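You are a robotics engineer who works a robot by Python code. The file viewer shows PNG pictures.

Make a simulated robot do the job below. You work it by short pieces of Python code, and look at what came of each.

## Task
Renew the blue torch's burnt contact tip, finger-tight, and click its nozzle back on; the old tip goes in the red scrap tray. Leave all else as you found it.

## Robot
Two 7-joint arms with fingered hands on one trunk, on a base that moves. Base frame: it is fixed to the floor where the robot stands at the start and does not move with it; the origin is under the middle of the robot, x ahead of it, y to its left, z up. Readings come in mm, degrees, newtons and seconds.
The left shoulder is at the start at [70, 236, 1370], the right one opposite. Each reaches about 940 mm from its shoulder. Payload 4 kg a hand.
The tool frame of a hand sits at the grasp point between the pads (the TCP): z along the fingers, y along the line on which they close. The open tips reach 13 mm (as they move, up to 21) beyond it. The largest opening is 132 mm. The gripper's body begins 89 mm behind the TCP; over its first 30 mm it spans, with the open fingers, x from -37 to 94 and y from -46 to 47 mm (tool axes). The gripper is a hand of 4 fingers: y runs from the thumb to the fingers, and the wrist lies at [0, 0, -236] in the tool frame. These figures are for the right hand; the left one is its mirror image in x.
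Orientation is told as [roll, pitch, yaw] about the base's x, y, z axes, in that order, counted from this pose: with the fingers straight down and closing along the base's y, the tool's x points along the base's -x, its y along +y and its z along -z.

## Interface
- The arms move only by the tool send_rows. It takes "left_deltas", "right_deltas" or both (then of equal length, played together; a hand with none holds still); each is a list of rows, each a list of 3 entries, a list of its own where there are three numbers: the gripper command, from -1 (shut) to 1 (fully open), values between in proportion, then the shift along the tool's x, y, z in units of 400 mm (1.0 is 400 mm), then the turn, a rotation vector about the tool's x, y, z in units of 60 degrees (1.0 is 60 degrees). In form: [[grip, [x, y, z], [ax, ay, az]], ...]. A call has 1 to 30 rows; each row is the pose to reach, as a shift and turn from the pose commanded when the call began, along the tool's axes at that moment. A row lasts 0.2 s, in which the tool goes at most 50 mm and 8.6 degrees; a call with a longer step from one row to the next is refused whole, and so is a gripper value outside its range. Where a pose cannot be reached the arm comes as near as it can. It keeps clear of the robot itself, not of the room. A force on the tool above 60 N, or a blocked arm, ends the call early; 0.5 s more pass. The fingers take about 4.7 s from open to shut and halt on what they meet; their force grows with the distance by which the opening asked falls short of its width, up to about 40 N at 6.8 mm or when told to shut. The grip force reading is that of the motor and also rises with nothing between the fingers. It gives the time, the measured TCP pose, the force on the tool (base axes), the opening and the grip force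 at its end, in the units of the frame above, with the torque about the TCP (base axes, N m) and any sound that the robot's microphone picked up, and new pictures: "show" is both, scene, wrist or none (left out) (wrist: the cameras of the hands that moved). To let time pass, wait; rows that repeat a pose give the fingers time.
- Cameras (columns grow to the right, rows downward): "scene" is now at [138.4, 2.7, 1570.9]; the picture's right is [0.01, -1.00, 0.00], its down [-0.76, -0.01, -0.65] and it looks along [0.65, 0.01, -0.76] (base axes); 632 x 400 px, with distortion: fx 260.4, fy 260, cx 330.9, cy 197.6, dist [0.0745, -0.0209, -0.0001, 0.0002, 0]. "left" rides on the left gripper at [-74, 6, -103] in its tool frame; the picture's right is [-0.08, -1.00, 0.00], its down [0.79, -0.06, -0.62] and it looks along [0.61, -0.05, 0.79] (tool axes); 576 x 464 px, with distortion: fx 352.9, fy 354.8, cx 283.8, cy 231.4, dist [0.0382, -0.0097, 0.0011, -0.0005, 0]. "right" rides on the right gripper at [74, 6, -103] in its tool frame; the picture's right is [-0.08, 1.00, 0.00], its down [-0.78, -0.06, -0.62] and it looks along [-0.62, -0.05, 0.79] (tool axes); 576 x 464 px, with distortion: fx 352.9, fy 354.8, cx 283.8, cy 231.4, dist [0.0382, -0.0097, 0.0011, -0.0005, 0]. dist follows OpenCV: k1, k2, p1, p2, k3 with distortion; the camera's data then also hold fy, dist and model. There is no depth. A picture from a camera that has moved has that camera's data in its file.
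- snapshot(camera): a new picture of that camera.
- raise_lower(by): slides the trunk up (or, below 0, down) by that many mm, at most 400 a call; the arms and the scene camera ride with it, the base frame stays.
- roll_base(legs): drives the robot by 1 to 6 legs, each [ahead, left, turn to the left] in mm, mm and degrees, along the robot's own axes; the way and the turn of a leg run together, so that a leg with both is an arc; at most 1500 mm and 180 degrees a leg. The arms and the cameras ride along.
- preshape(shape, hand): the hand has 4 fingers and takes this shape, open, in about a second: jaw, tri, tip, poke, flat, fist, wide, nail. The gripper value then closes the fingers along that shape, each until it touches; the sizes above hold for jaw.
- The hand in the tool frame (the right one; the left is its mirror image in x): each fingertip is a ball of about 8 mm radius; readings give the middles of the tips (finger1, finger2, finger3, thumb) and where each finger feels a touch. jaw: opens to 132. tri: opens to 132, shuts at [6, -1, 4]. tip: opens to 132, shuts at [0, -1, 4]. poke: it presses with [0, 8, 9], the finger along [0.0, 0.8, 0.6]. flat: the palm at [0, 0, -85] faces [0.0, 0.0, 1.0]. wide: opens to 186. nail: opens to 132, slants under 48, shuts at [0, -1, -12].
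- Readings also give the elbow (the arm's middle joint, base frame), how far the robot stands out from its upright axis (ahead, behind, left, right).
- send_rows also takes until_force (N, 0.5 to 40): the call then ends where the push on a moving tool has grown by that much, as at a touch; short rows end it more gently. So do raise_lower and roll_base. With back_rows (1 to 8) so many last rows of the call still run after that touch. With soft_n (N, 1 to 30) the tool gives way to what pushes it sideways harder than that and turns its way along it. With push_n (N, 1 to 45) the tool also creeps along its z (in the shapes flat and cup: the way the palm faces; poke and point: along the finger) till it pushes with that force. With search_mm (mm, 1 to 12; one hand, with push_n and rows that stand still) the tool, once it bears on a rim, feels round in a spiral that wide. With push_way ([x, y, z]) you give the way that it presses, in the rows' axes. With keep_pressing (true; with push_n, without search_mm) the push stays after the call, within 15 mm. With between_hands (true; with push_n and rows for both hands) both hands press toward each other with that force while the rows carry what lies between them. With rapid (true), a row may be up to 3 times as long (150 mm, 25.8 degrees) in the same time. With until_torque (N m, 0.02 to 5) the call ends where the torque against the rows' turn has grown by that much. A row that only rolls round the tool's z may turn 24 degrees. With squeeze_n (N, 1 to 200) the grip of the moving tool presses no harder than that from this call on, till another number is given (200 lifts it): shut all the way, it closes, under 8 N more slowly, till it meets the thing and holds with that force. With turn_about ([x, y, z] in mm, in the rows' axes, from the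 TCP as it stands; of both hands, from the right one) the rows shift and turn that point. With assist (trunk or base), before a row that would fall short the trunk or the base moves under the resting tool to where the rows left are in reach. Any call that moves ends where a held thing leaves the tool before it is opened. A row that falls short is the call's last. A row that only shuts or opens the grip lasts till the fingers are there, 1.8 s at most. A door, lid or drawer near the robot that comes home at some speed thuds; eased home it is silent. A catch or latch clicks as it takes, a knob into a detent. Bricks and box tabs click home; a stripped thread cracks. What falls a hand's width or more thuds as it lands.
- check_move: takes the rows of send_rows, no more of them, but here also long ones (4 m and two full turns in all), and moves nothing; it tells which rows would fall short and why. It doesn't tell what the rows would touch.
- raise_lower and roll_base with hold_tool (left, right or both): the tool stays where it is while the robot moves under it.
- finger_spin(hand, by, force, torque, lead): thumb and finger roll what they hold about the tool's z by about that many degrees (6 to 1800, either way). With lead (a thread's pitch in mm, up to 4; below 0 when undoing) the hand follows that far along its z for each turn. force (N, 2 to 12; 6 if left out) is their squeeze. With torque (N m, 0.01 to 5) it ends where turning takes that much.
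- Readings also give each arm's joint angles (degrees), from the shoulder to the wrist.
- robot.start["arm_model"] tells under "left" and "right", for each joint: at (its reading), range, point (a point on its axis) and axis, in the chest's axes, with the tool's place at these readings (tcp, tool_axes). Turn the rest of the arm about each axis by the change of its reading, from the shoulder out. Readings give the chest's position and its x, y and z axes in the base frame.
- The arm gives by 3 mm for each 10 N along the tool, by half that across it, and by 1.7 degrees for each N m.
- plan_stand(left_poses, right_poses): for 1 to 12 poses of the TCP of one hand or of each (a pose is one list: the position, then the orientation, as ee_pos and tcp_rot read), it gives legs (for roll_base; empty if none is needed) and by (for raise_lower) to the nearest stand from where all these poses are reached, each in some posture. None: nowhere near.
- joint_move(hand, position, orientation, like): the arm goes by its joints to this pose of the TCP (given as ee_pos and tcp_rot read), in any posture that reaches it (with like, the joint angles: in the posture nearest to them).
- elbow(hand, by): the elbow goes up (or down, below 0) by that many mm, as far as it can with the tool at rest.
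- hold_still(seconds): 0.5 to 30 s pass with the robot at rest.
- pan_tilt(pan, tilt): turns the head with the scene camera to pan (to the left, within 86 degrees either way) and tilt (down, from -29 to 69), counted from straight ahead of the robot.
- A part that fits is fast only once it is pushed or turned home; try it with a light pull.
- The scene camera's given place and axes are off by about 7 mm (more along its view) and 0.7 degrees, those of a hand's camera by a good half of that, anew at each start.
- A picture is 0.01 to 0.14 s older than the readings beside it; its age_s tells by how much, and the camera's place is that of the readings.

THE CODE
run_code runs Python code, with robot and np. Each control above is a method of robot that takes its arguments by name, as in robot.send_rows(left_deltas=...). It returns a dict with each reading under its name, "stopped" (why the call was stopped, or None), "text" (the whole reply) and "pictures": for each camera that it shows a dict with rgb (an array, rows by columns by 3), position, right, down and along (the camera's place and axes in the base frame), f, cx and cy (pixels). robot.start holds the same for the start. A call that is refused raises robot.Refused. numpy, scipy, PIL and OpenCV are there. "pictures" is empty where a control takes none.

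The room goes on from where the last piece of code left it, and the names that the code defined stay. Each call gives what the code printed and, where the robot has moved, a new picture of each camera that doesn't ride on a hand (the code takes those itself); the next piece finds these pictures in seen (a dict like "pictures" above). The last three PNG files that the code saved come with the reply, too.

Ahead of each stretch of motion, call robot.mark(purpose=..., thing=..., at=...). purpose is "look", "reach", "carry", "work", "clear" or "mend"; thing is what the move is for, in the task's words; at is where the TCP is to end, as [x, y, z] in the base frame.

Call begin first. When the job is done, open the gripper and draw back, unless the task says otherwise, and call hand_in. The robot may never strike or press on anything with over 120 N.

Request:
begin()

```text
The code runs in /workdir/runs/start0.
time: 0.0
left_ee_pos: [504.3, 444.3, 1136.6]
left_tcp_rot: [-0.1, 0.1, -0.1]
left_contact_force: [-0.7, 0.4, 0.7]
left_moment: [-0.01, 0.0, -0.02]
left_gripper_width: 131.7
left_grasp_force: 0.0
left_shape: jaw
left_fingertips: [[-22.7, 73.4, 5.1], [1.2, 74.4, 5.6], [23.5, 74.3, 5.2], [-0.1, -76.4, 4.4]]
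left_joint angles: [-31.3, 136.6, 10.8, 102.2, -52.1, 31.4, -138.8]
left_elbow: [231.6, 468.8, 1571.7]
right_ee_pos: [475.3, -101.8, 1162.3]
right_tcp_rot: [-0.1, 0.1, 0.0]
right_contact_force: [0.0, 0.1, -0.7]
right_moment: [0.03, 0.03, 0.01]
right_gripper_width: 131.9
right_grasp_force: 0.0
right_shape: jaw
right_fingertips: [[22.6, 73.9, 5.1], [-0.3, 74.2, 4.5], [-23.5, 73.7, 4.9], [0.2, -75.2, 3.9]]
right_joint angles: [113.5, 27.6, -99.9, 110.7, -83.7, 19.7, 82.5]
right_elbow: [373.3, -371.2, 1490.2]
trunk travel left (down, up): [-849.0, 91.0]
robot x, y, heading: [2.7, 1.3, 0.2]
stands out: [605.0, 288.0, 551.0, 434.0]
chest position: [6.6, 0.9, 1369.6]
chest axes: [[1.0, 0.0, -0.0035], [0.0, 1.0, -0.001], [0.0035, 0.001, 1.0]]
head pan, tilt: [0.8, 49.3]
at 0 s; pictures: scene
```

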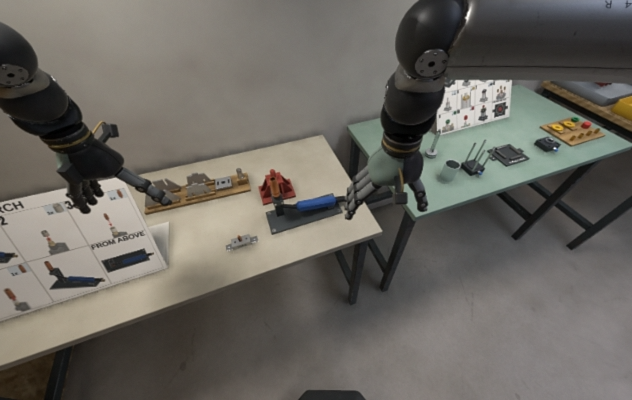

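```python
from PIL import Image
import cv2, json
def save(p,name,scale=1,crop=None):
    im=Image.fromarray(np.asarray(p['rgb']).astype('uint8'))
    if crop: im=im.crop(crop)
    if scale!=1: im=im.resize((int(im.width*scale),int(im.height*scale)),Image.BICUBIC)
    im.save(name)
print(robot.start.keys())
print(robot.start['arm_model'])
r=robot.snapshot(camera='scene'); S0=r['pictures']['scene']
print({k:v for k,v in S0.items() if k!='rgb'})
save(S0,'s0.png',4,(120,140,390,280))
L0=robot.snapshot(camera='left')['pictures']['left']; save(L0,'l0.png',2)
R0=robot.snapshot(camera='right')['pictures']['right']; save(R0,'r0.png',2)
print(r['text'])
```

```text
dict_keys(['stopped', 'text', 'time', 'left_ee_pos', 'left_tcp_rot', 'left_contact_force', 'left_moment', 'left_gripper_width', 'left_grasp_force', 'left_shape', 'left_fingertips', 'left_joint angles', 'left_elbow', 'right_ee_pos', 'right_tcp_rot', 'right_contact_force', 'right_moment', 'right_gripper_width', 'right_grasp_force', 'right_shape', 'right_fingertips', 'right_joint angles', 'right_elbow', 'trunk travel left (down, up)', 'robot x, y, heading', 'stands out', 'chest position', 'chest axes', 'head pan, tilt', 'pictures', 'arm_model'])
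{'left': {'at': [-31.28, 136.62, 10.84, 102.2, -52.14, 31.44, -138.84], 'range': [[-66.0, 170.0], [-23.0, 147.0], [-147.0, 147.0], [2.0, 144.0], [-84.0, 84.0], [-115.0, 115.0], [-172.0, 172.0]], 'point': [[65.2, 160.9, 0.7], [65.2, 234.1, 0.7], [104.3, 305.6, 65.7], [224.0, 468.2, 204.8], [468.0, 410.4, 75.8], [495.3, 441.2, 9.0], [495.6, 441.3, -46.0]], 'axis': [[0.0, -1.0, -0.001], [0.8564, 0.0005, -0.5162], [-0.3752, -0.6861, -0.6232], [-0.1871, 0.7146, -0.6741], [-0.5585, -0.6418, -0.5254], [-0.7528, 0.6582, -0.0037], [-0.0058, -0.001, 1.0]], 'slides': [False, False, False, False, False, False, False], 'tcp': [496.7, 441.5, -227.3], 'tool_axes': [[-1.0, 0.0, -0.0058], [0.0, 1.0, 0.001], [0.0058, 0.001, -1.0]]}, 'right': {'at': [113.5, 27.56, -99.94, 110.75, -83.7, 19.68, 82.5], 'range': [[-66.0, 170.0], [-23.0, 147.0], [-147.0, 147.0], [2.0, 144.0], [-84.0, 84.0], [-115.0, 115.0], [-172.0, 172.0]], 'point': [[65.2, -163.7, 0.3], [65.2, -236.9, 0.3], [149.8, -285.2, 37.4], [362.5, -370.3, 124.7], [438.6, -99.5, 106.9], [465.3, -102.9, 33.1], [465.6, -102.9, -21.9]], 'axis': [[0.0, -1.0, -0.001], [0.4019, 0.0009, -0.9157], [0.8118, -0.463, 0.3558], [-0.3227, 0.1521, 0.9342], [0.9316, -0.1236, 0.342], [0.1311, 0.9914, 0.0013], [0.0057, 0.0006, -1.0]], 'slides': [False, False, False, False, False, False, False], 'tcp': [466.6, -102.8, -203.2], 'tool_axes': [[-1.0, 0.0005, -0.0057], [0.0005, 1.0, 0.0006], [0.0057, 0.0006, -1.0]]}}
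{'position': array([ 138.4,    2.7, 1570.9]), 'right': array([ 0.0141, -0.9999,  0.001 ]), 'down': array([-0.7604, -0.0113, -0.6494]), 'along': array([ 0.6493,  0.0084, -0.7604]), 'f': 260.4, 'cx': 330.9, 'cy': 197.6, 'fy': 260.0, 'dist': array([ 0.0745, -0.0209, -0.0001,  0.0002,  0.    ]), 'model': 'radial', 'age_s': 0.129}
taken
at 0 s; pictures: s0.png, l0.png, r0.png
```

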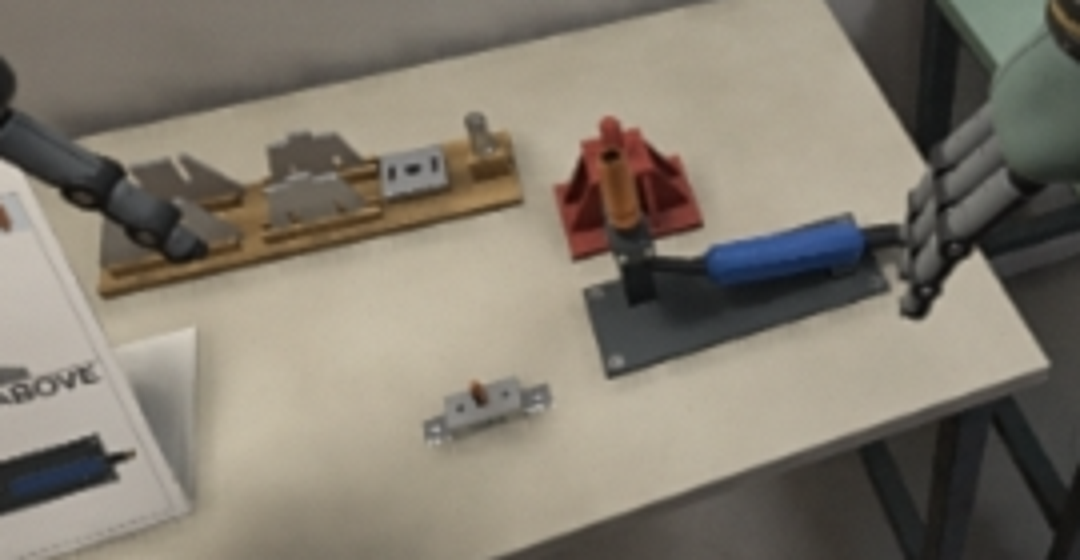

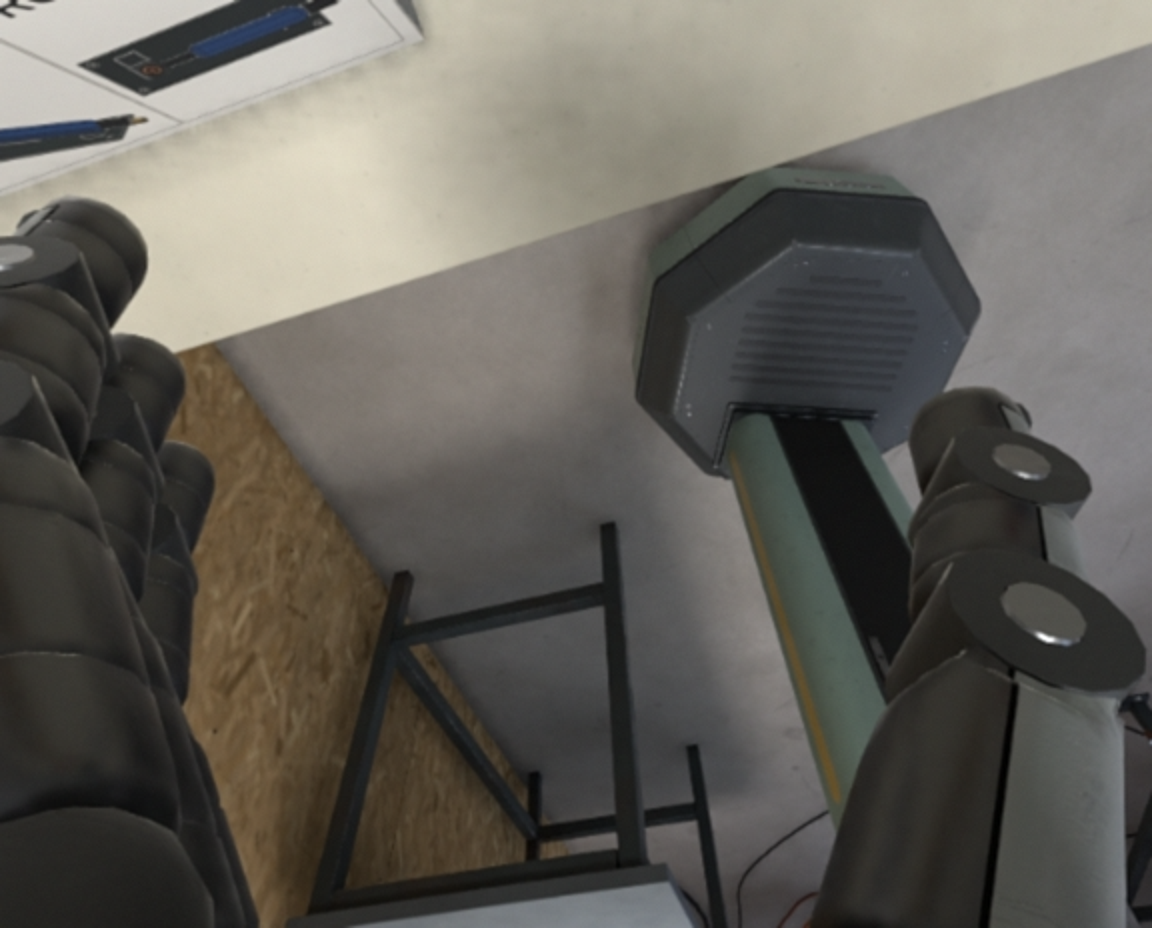

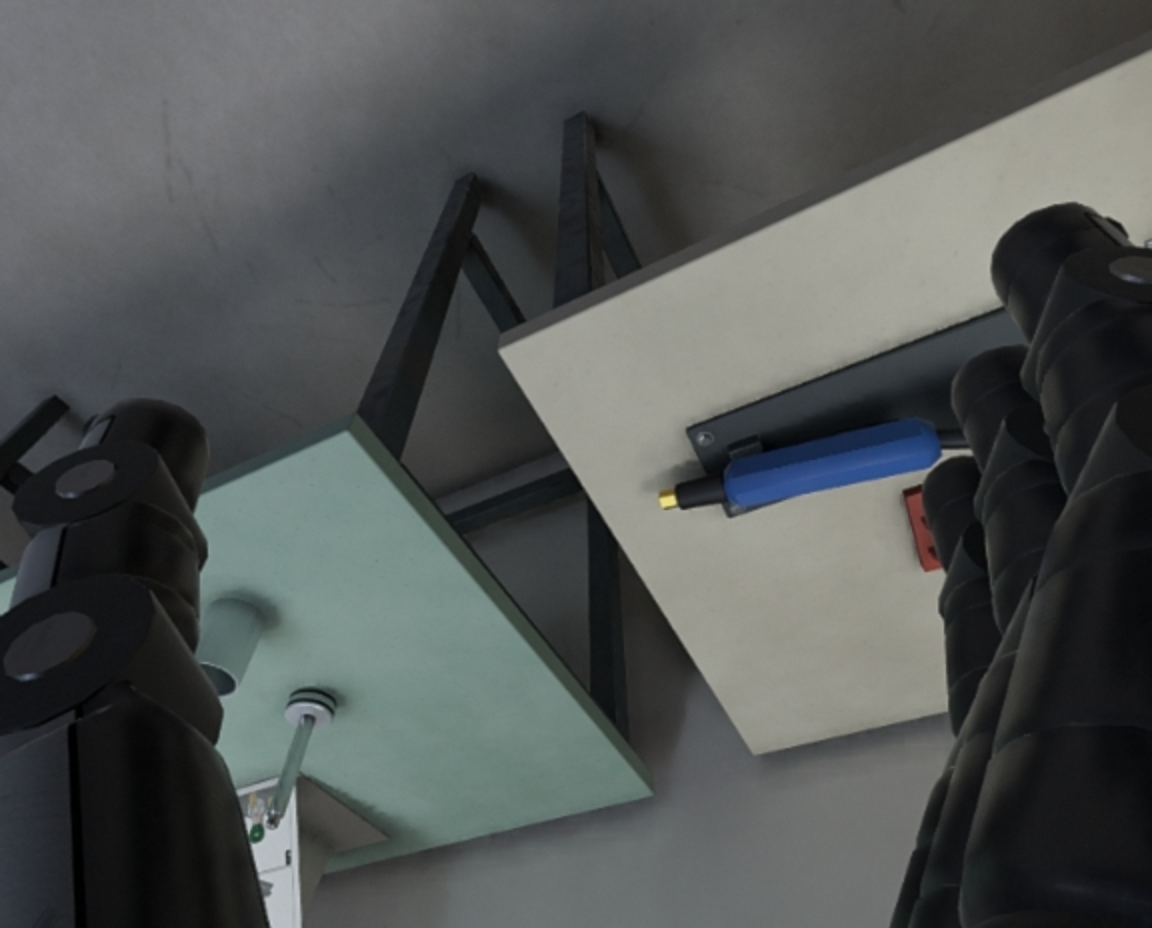

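```python
robot.mark(purpose='look',thing='instruction board and red scrap tray',at=[504,444,1137])
r=robot.pan_tilt(pan=50,tilt=45); S1=r['pictures']['scene']
save(S1,'s1.png',2)
print(r['text'])
```

```text
time: 1.6
left_ee_pos: [504.7, 444.4, 1136.4]
left_tcp_rot: [-0.1, 0.1, -0.1]
left_contact_force: [0.3, 0.3, -0.1]
left_moment: [-0.01, -0.01, -0.02]
left_gripper_width: 131.7
left_grasp_force: 0.1
left_shape: jaw
left_fingertips: [[-22.7, 73.4, 5.1], [1.2, 74.4, 5.6], [23.5, 74.3, 5.2], [-0.1, -76.4, 4.4]]
left_joint angles: [-31.4, 136.7, 10.9, 102.0, -52.1, 31.6, -138.9]
left_elbow: [231.6, 468.8, 1571.7]
right_ee_pos: [475.3, -101.8, 1162.0]
right_tcp_rot: [-0.1, 0.1, 0.0]
right_contact_force: [-1.3, -0.6, 0.0]
right_moment: [0.02, 0.01, 0.01]
right_gripper_width: 131.9
right_grasp_force: 0.0
right_shape: jaw
right_fingertips: [[22.6, 73.9, 5.1], [-0.3, 74.2, 4.5], [-23.5, 73.7, 4.9], [0.2, -75.2, 3.9]]
right_joint angles: [113.5, 27.5, -100.0, 110.7, -83.7, 19.7, 82.5]
right_elbow: [371.0, -370.1, 1492.8]
trunk travel left (down, up): [-849.0, 91.0]
robot x, y, heading: [2.7, 1.3, 0.2]
stands out: [606.0, 288.0, 551.0, 434.0]
chest position: [6.6, 0.9, 1369.6]
chest axes: [[1.0, 0.0, -0.0035], [0.0, 1.0, -0.001], [0.0035, 0.001, 1.0]]
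head pan, tilt: [50.1, 45.1]
at 2 s; pictures: scene, s1.png
```

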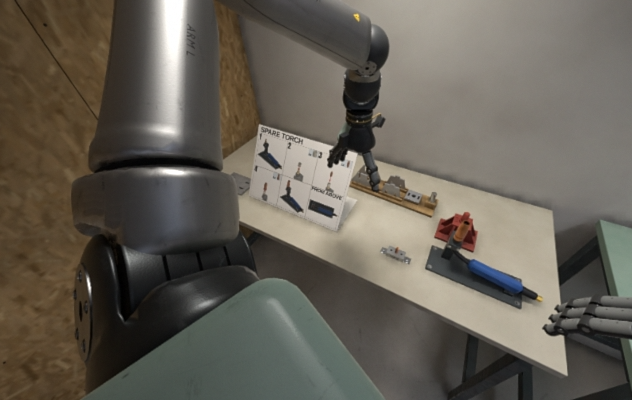

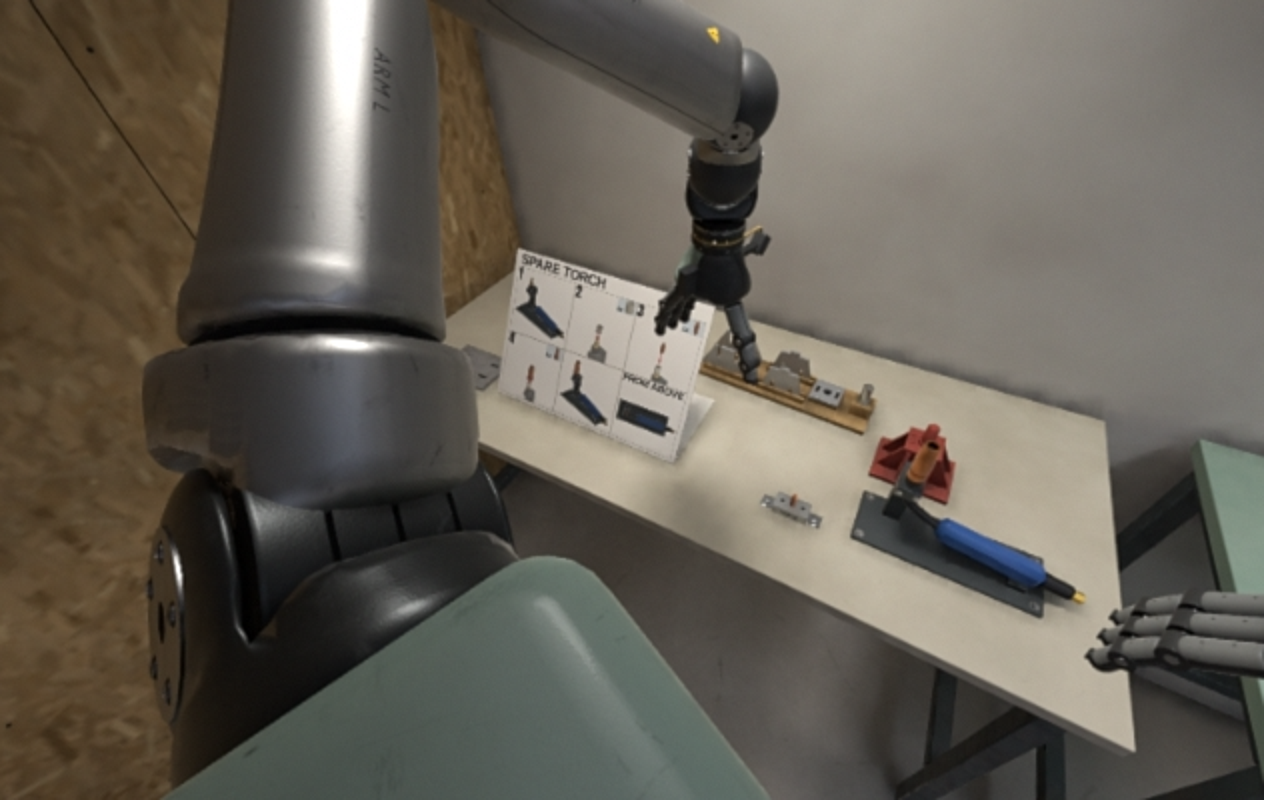

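```python
def avg(cam,n=6):
    ps=[robot.snapshot(camera=cam)['pictures'][cam] for i in range(n)]
    p=dict(ps[-1]); p['rgb']=np.mean([np.asarray(q['rgb'],float) for q in ps],0)
    return p
S1=avg('scene')
save(S1,'a.png',7,(230,115,370,240))
save(S1,'b.png',7,(370,195,555,320))
save(S0,'c.png',5,(400,60,632,220))
```

```text
at 2 s; pictures: a.png, b.png, c.png
```

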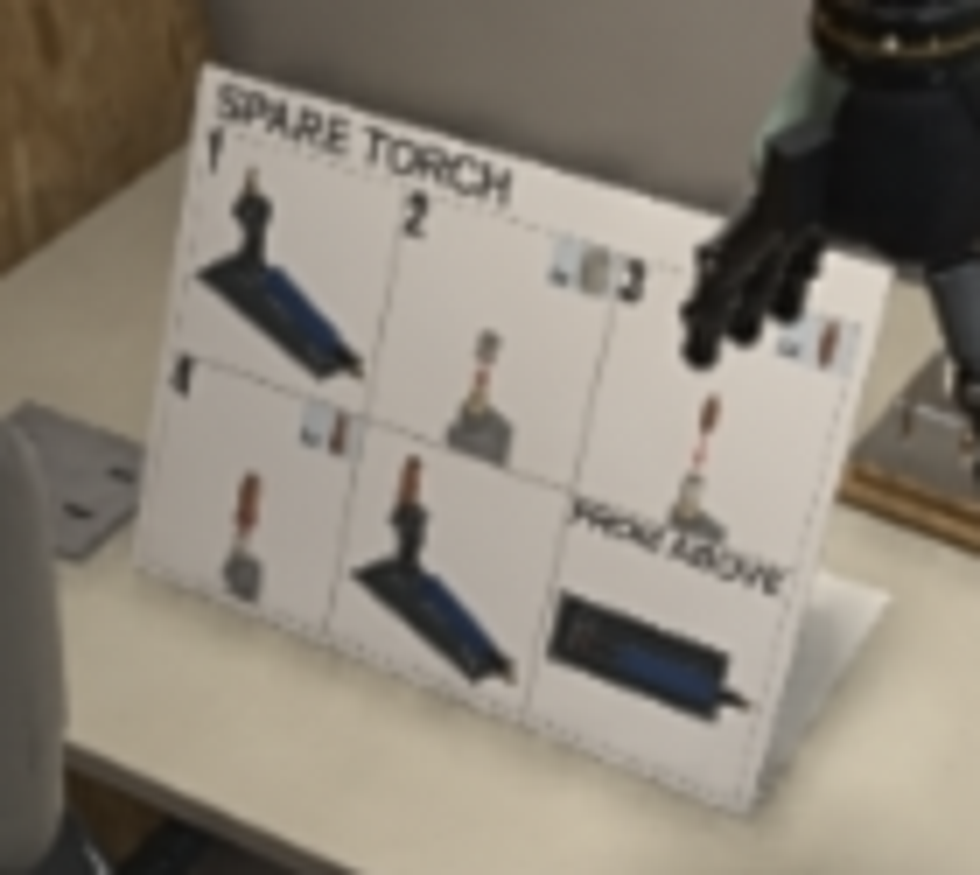

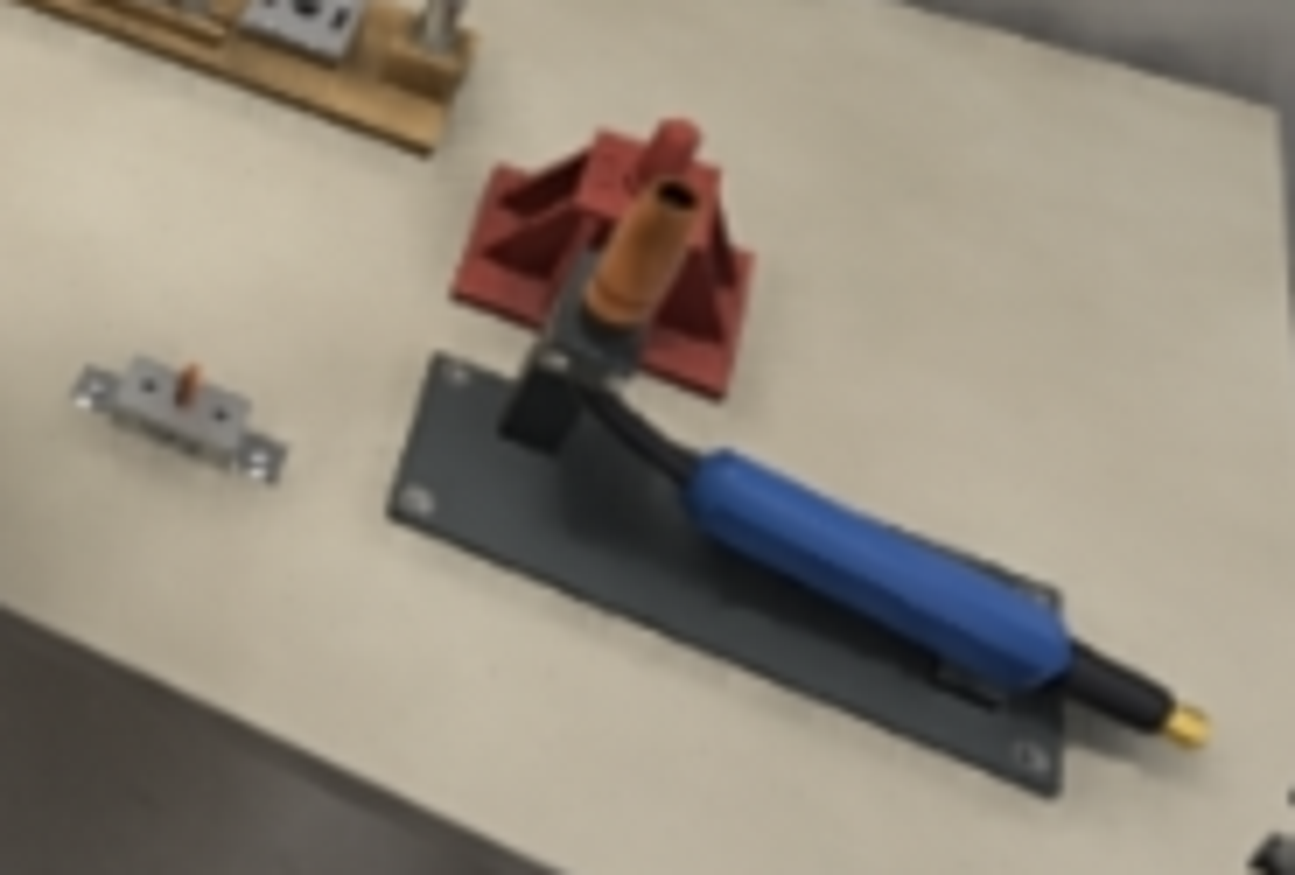

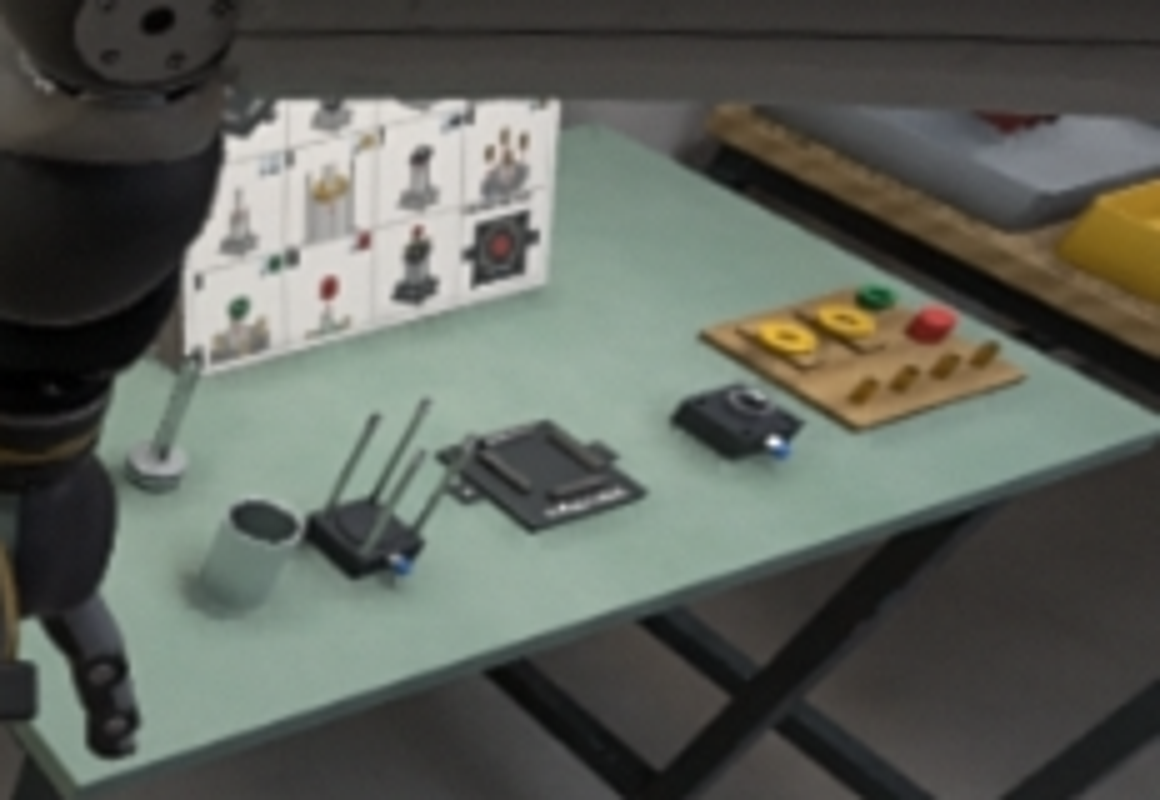

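```python
robot.mark(purpose='look',thing='red scrap tray',at=[475,-102,1162])
r=robot.pan_tilt(pan=-62,tilt=35); S2=avg('scene')
save(S2,'s2.png',2)
def ray(p,u,v):
    K=np.array([[p['f'],0,p['cx']],[0,p.get('fy',p['f']),p['cy']],[0,0,1]])
    x,y=cv2.undistortPoints(np.array([[[u,v]]],float),K,np.array(p['dist'],float))[0,0]
    d=np.array(p['right'])*x+np.array(p['down'])*y+np.array(p['along'])
    return np.array(p['position'],float),d/np.linalg.norm(d)
def atz(p,u,v,z):
    o,d=ray(p,u,v); return o+d*(z-o[2])/d[2]
def tri(*obs):
    A=np.zeros((3,3));b=np.zeros(3);rs=[]
    for p,u,v in obs:
        o,d=ray(p,u,v);M=np.eye(3)-np.outer(d,d);A+=M;b+=M@o;rs.append((o,M))
    X=np.linalg.solve(A,b)
    return X.round(1),[round(float(np.linalg.norm(M@(X-o))),1) for o,M in rs]
def proj(p,X):
    X=np.atleast_2d(np.array(X,float))-p['position']
    c=np.stack([X@p['right'],X@p['down'],X@p['along']],1)
    K=np.array([[p['f'],0,p['cx']],[0,p.get('fy',p['f']),p['cy']],[0,0,1]])
    return cv2.projectPoints(c,np.zeros(3),np.zeros(3),K,np.array(p['dist'],float))[0].reshape(-1,2)
print(S1['position'])
print('corner',tri((S0,381.5,231.5),(S1,567,376),(R0,249.5,173.5)))
print('back corner',tri((S0,322,135),(S1,552,210),(R0,377,377)))
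print('brass',tri((S1,540,298.5),(R0,334,250)))
print('plate corner',tri((S0,342,211.5),(S1,521,308),(R0,343,214)))
```

```text
[ 111.4   68.3 1577.2]
corner (array([ 644.8, -167. ,  807. ]), [5.0, 2.9, 4.4])
back corner (array([1162.9,   58. ,  832.9]), [6.1, 3.5, 4.4])
brass (array([758.3, -46.6, 858. ]), [2.5, 2.5])
plate corner (array([714.5, -30.2, 825.5]), [3.9, 0.7, 3.4])
at 4 s; pictures: scene, s2.png
```

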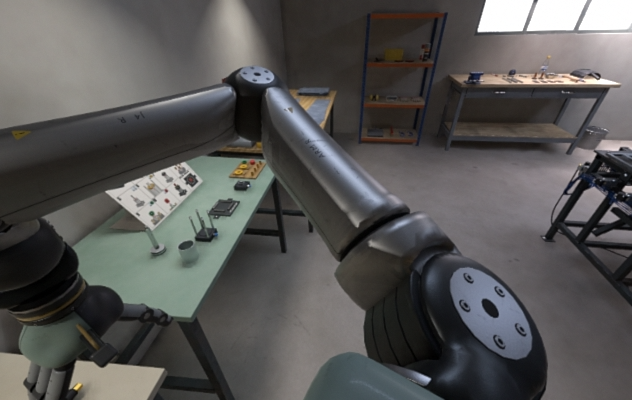

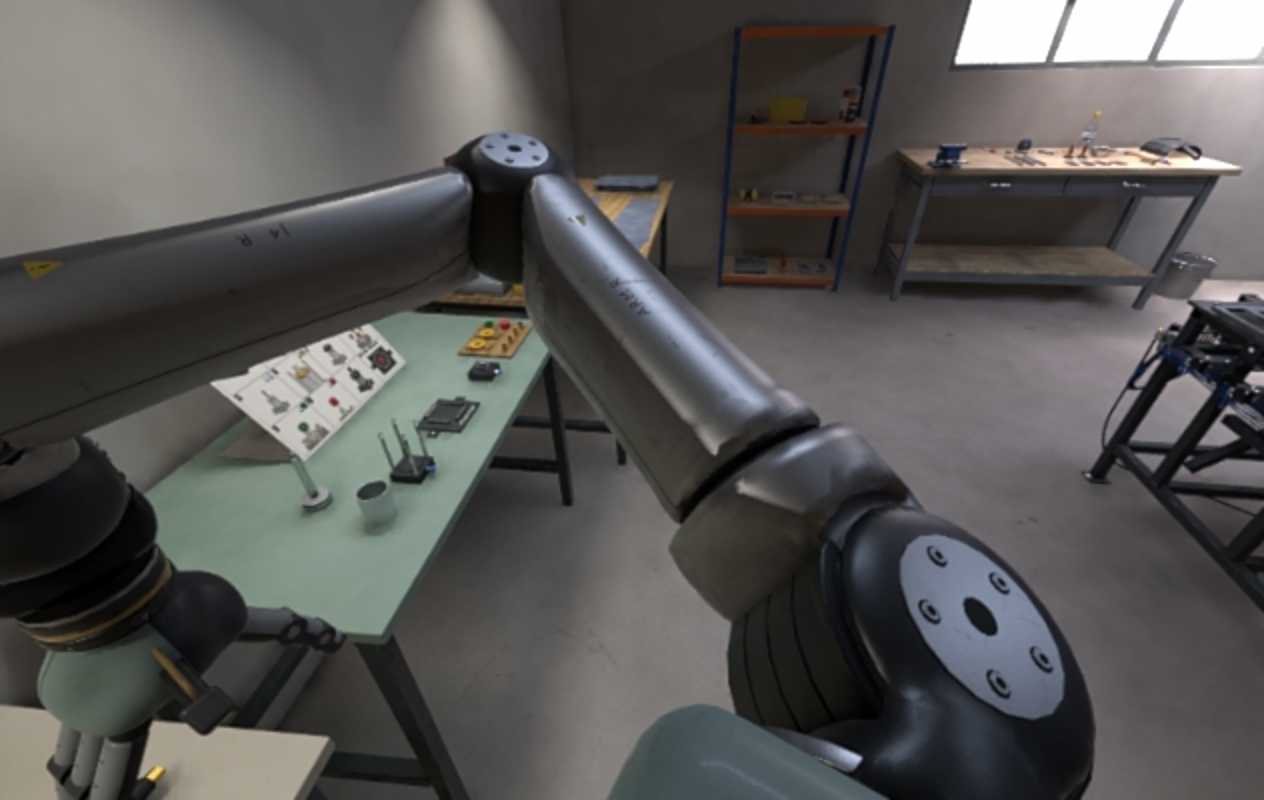

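```python
robot.mark(purpose='look',thing='red scrap tray',at=[504,444,1137])
r=robot.pan_tilt(pan=86,tilt=30); S3=avg('scene')
save(S3,'s3.png',2)
```

```text
at 7 s; pictures: scene, s3.png
```

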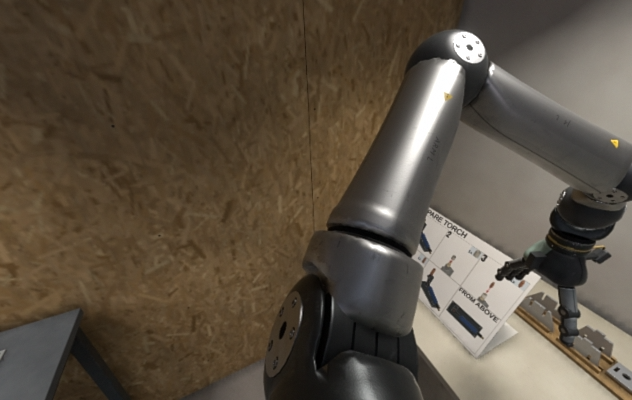

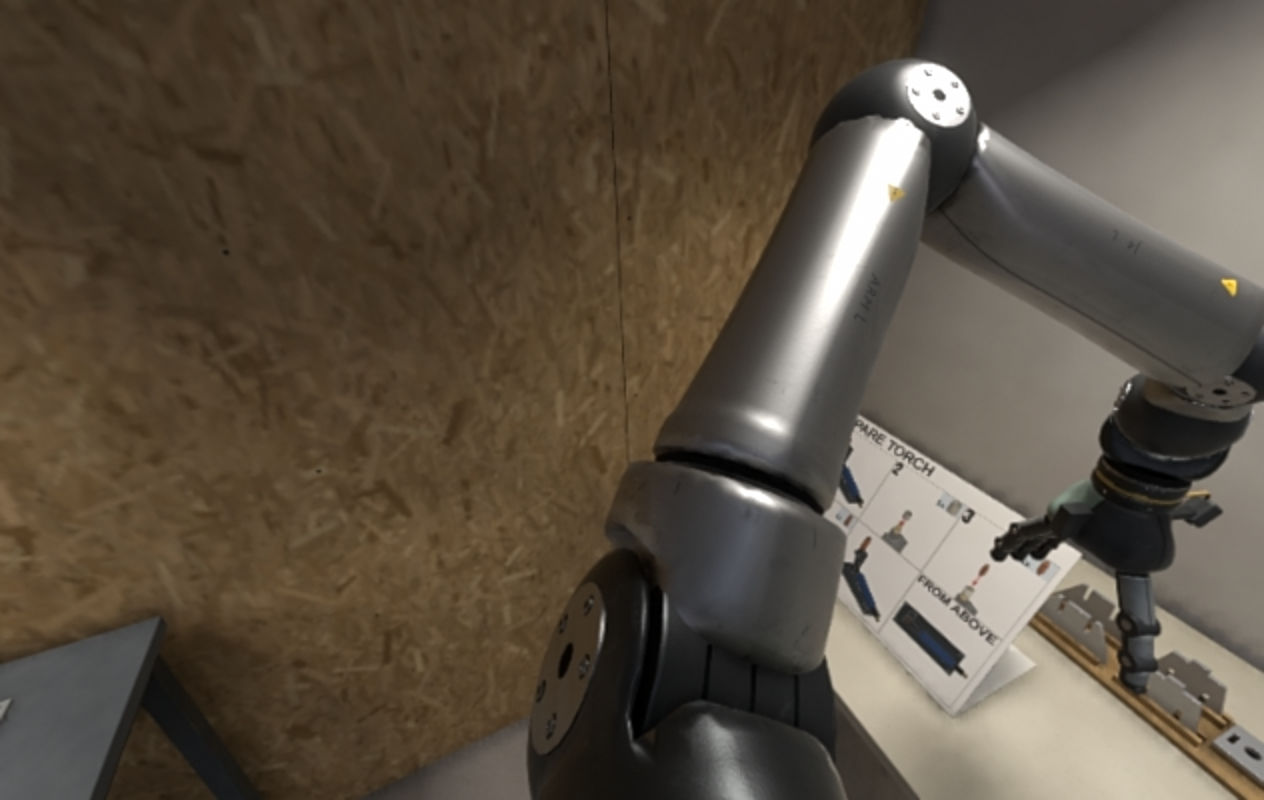

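```python
np.set_printoptions(suppress=True,precision=1)
Z=820
print('front edge',atz(S0,381.5,231.5,Z),atz(S0,0,367,Z),atz(L0,576,22,Z),atz(L0,100,172,Z))
print('back',atz(S1,552,210,Z),atz(S1,256,137,Z),atz(S1,223,160,Z))
print('grey corner',atz(S3,81,308,Z),atz(S3,45,399,Z),atz(S3,0,332,Z),atz(L0,332,433,Z),atz(L0,145,461,Z))
print('board bottom',atz(S1,337,231,Z),atz(S1,249,196,Z))
print('board top R',tri((S1,357,153),(S3,540,277),(S0,125,182)))
print('nozzle top',tri((S0,273,179.3),(S1,466.5,222.8)))
print('new tip',tri((S0,239,236.3),(S1,397.5,248)))
print('block',atz(S0,228.5,248,Z),atz(S0,255,240,Z))
print('plate',atz(S0,266,212,Z),atz(S0,272,234,Z),atz(S0,342,212,Z),atz(S0,333,194,Z))
save(L0,'a.png',3,(100,330,576,464))
save(S2,'b.png',4,(350,0,632,260))
```

```text
front edge [ 630.3 -163.2  820. ] [247.  776.5 820. ] [539.8 148.5 820. ] [328.  675.8 820. ]
back [1185.6   60.3  820. ] [ 579.4 1244.1  820. ] [ 363.4 1164.2  820. ]
grey corner [-735.4  767.5  820. ] [-628.7  495.   820. ] [-916.3  698.6  820. ] [-424.5  242.2  820. ] [-643.6  767.8  820. ]
board bottom [499.6 499.7 820. ] [341.5 868.  820. ]
board top R (array([ 636.1,  563. , 1059.8]), [4.9, 7.7, 12.5])
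nozzle top (array([ 687.6,  184. , 1013. ]), [2.6, 2.6])
new tip (array([581.1, 298.5, 861.7]), [1.7, 1.7])
block [561.2 337.3 820. ] [591.3 259.2 820. ]
plate [707.7 243.9 820. ] [615.  207.3 820. ] [711.5 -30.1 820. ] [797.9   3.2 820. ]
at 7 s; pictures: a.png, b.png
```

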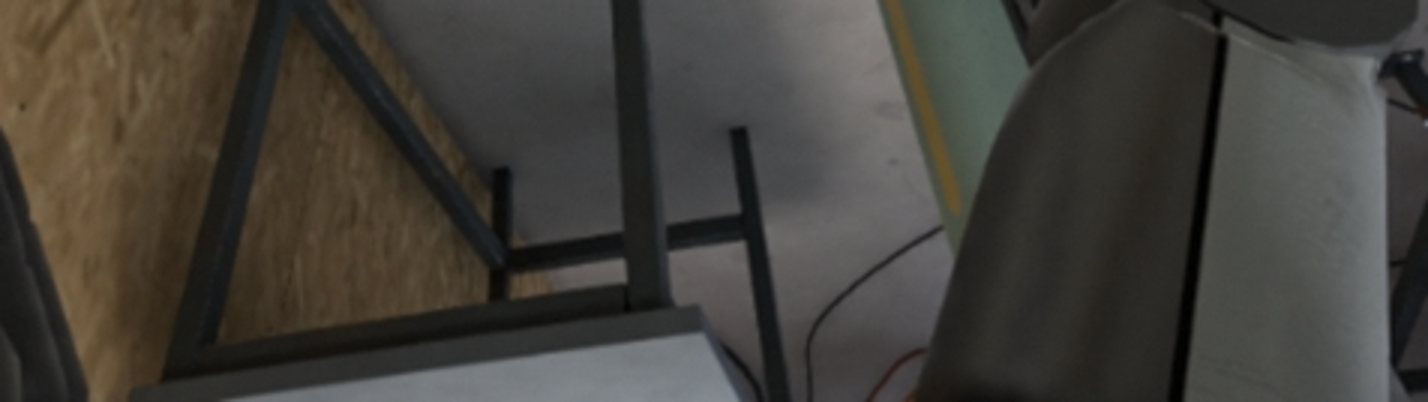

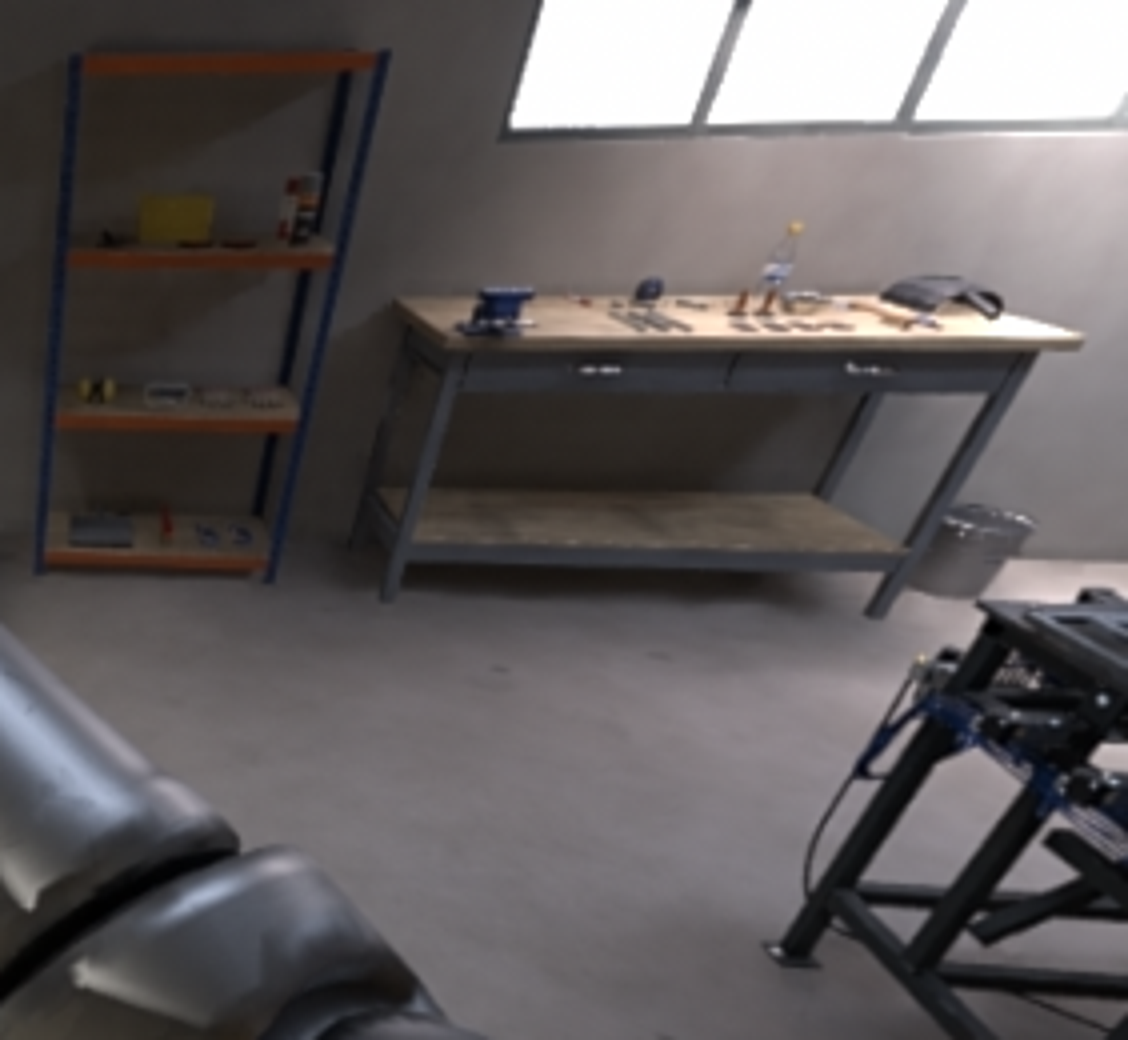

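```python
def brief(r,hands=('left','right')):
    print('t',r.get('time'),'stopped:',r.get('stopped'))
    for h in hands:
        print(h,r.get(h+'_ee_pos'),r.get(h+'_tcp_rot'),'F',r.get(h+'_contact_force'),'M',r.get(h+'_moment'),'w',r.get(h+'_gripper_width'),'g',r.get(h+'_grasp_force'))
    known={'stopped','text','time','pictures','trunk travel left (down, up)','stands out','chest axes','head pan, tilt'}|{h+s for h in('left','right') for s in('_ee_pos','_tcp_rot','_contact_force','_moment','_gripper_width','_grasp_force','_shape','_elbow')}
    for k,v in r.items():
        if k not in known and not any(k.startswith(h) for h in ('left','right') if h not in hands): print('  ',k,v)
robot.mark(purpose='reach',thing="blue torch's nozzle",at=[300,600,1137])
r=robot.roll_base(legs=[[0,0,22]]); brief(r)
S4=avg('scene'); save(S4,'s4.png',2)
robot.mark(purpose='look',thing='red scrap tray',at=[300,600,1137])
r=robot.pan_tilt(pan=25,tilt=45); S5=avg('scene'); save(S5,'s5.png',2)
L1=avg('left',2); save(L1,'l1.png',1.5)
```

```text
t 8.3 stopped: None
left [305.6, 597.5, 1137.4] [-0.1, 0.1, 21.6] F [0.8, -1.2, 1.1] M [0.0, 0.0, 0.02] w 131.7 g 0.1
right [478.4, 80.6, 1161.4] [-0.1, 0.2, 21.6] F [-1.0, -0.2, -0.4] M [-0.03, 0.03, 0.04] w 131.9 g 0.2
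   left_fingertips [[-22.7, 73.4, 5.1], [1.2, 74.4, 5.6], [23.5, 74.3, 5.2], [-0.1, -76.4, 4.4]]
   left_joint angles [-31.4, 136.7, 10.9, 102.0, -52.1, 31.6, -138.9]
   right_fingertips [[22.6, 73.9, 5.1], [-0.3, 74.2, 4.5], [-23.5, 73.7, 4.9], [0.2, -75.2, 3.9]]
   right_joint angles [113.5, 27.6, -100.0, 110.6, -83.7, 19.7, 82.4]
   robot x, y, heading [1.4, 0.9, 22.0]
   chest position [5.3, 2.1, 1369.5]
at 10 s; pictures: scene, s4.png, s5.png, l1.png
```

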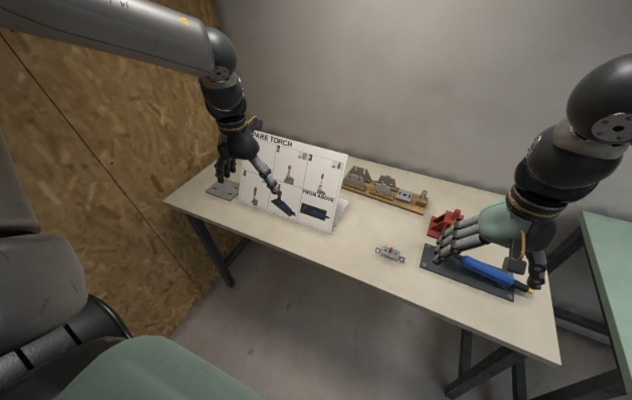

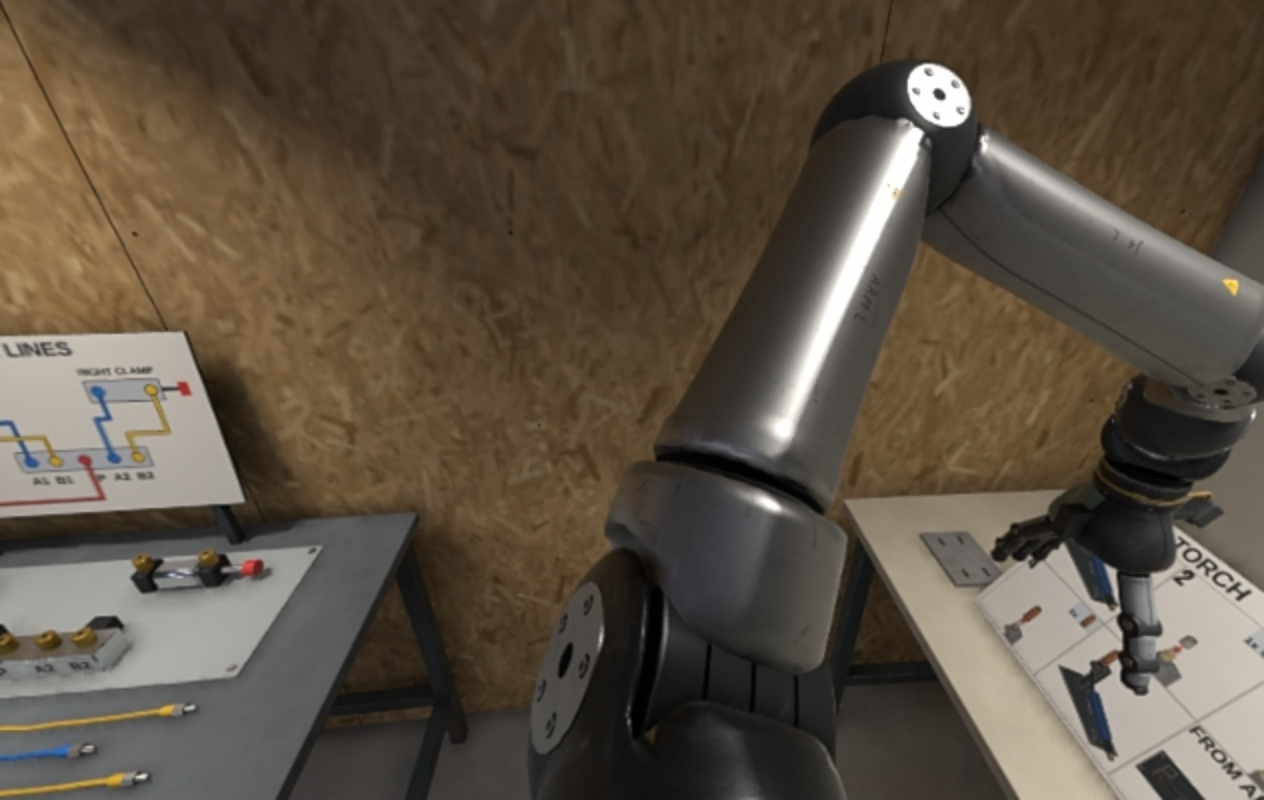

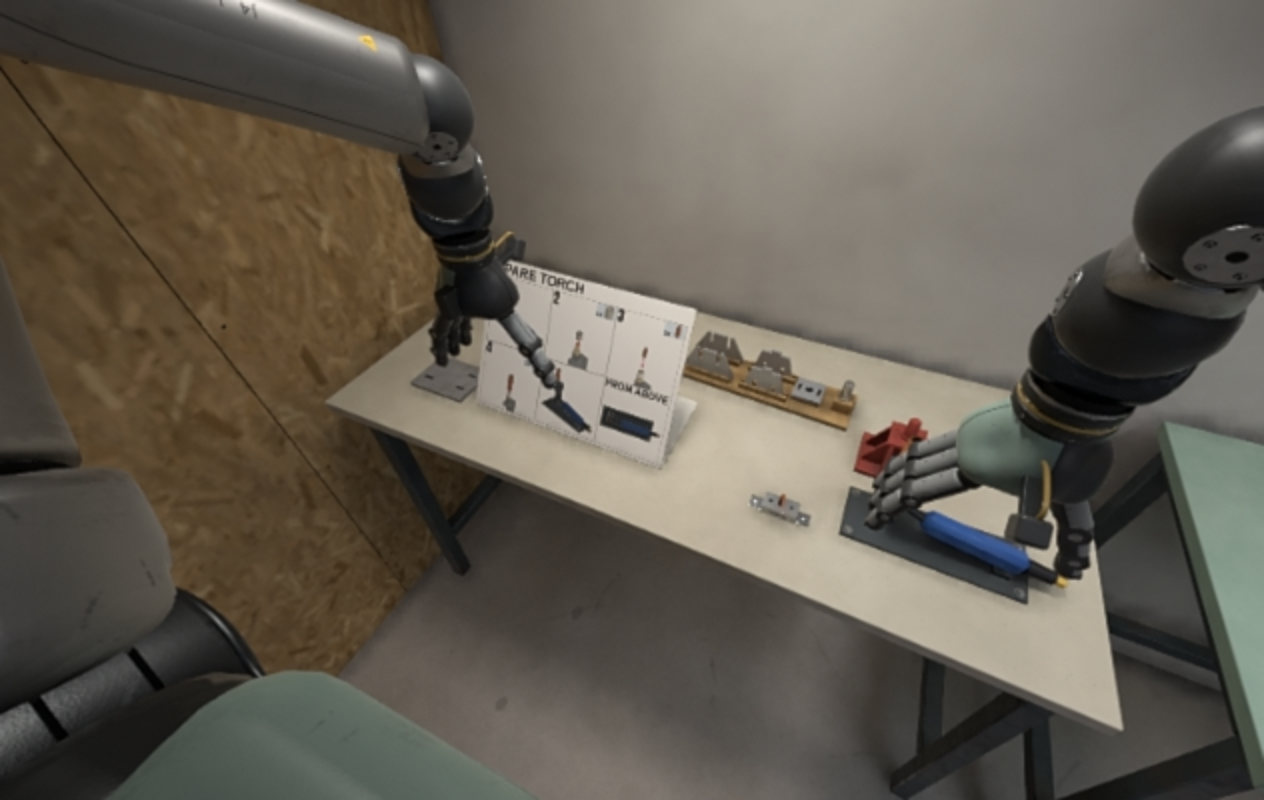

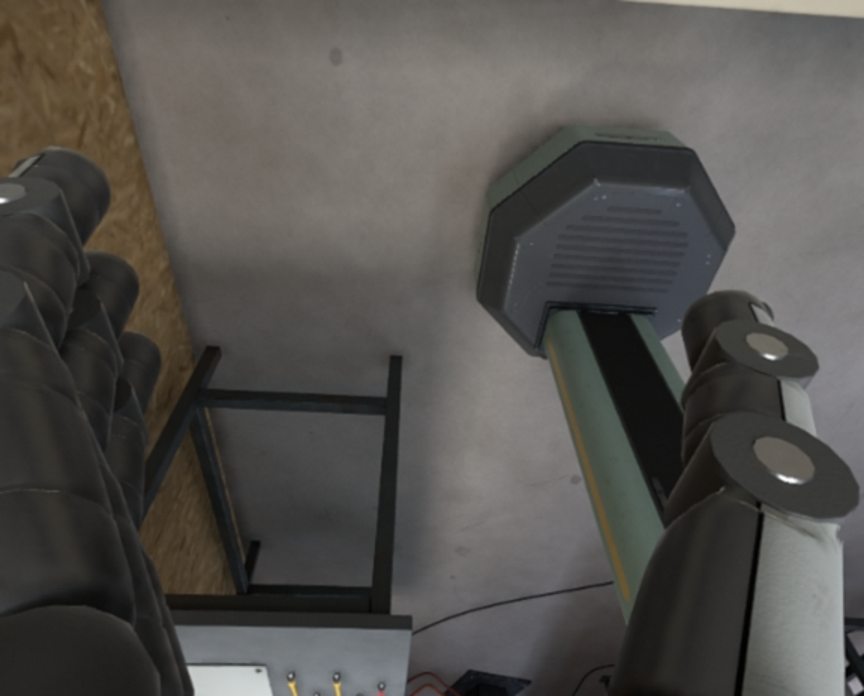

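```python
R1=avg('right',4); save(R1,'r1.png',2)
save(S5,'a.png',5,(150,100,450,260))
save(S2,'b.png',5,(60,120,300,330))
```

```text
at 10 s; pictures: r1.png, a.png, b.png
```

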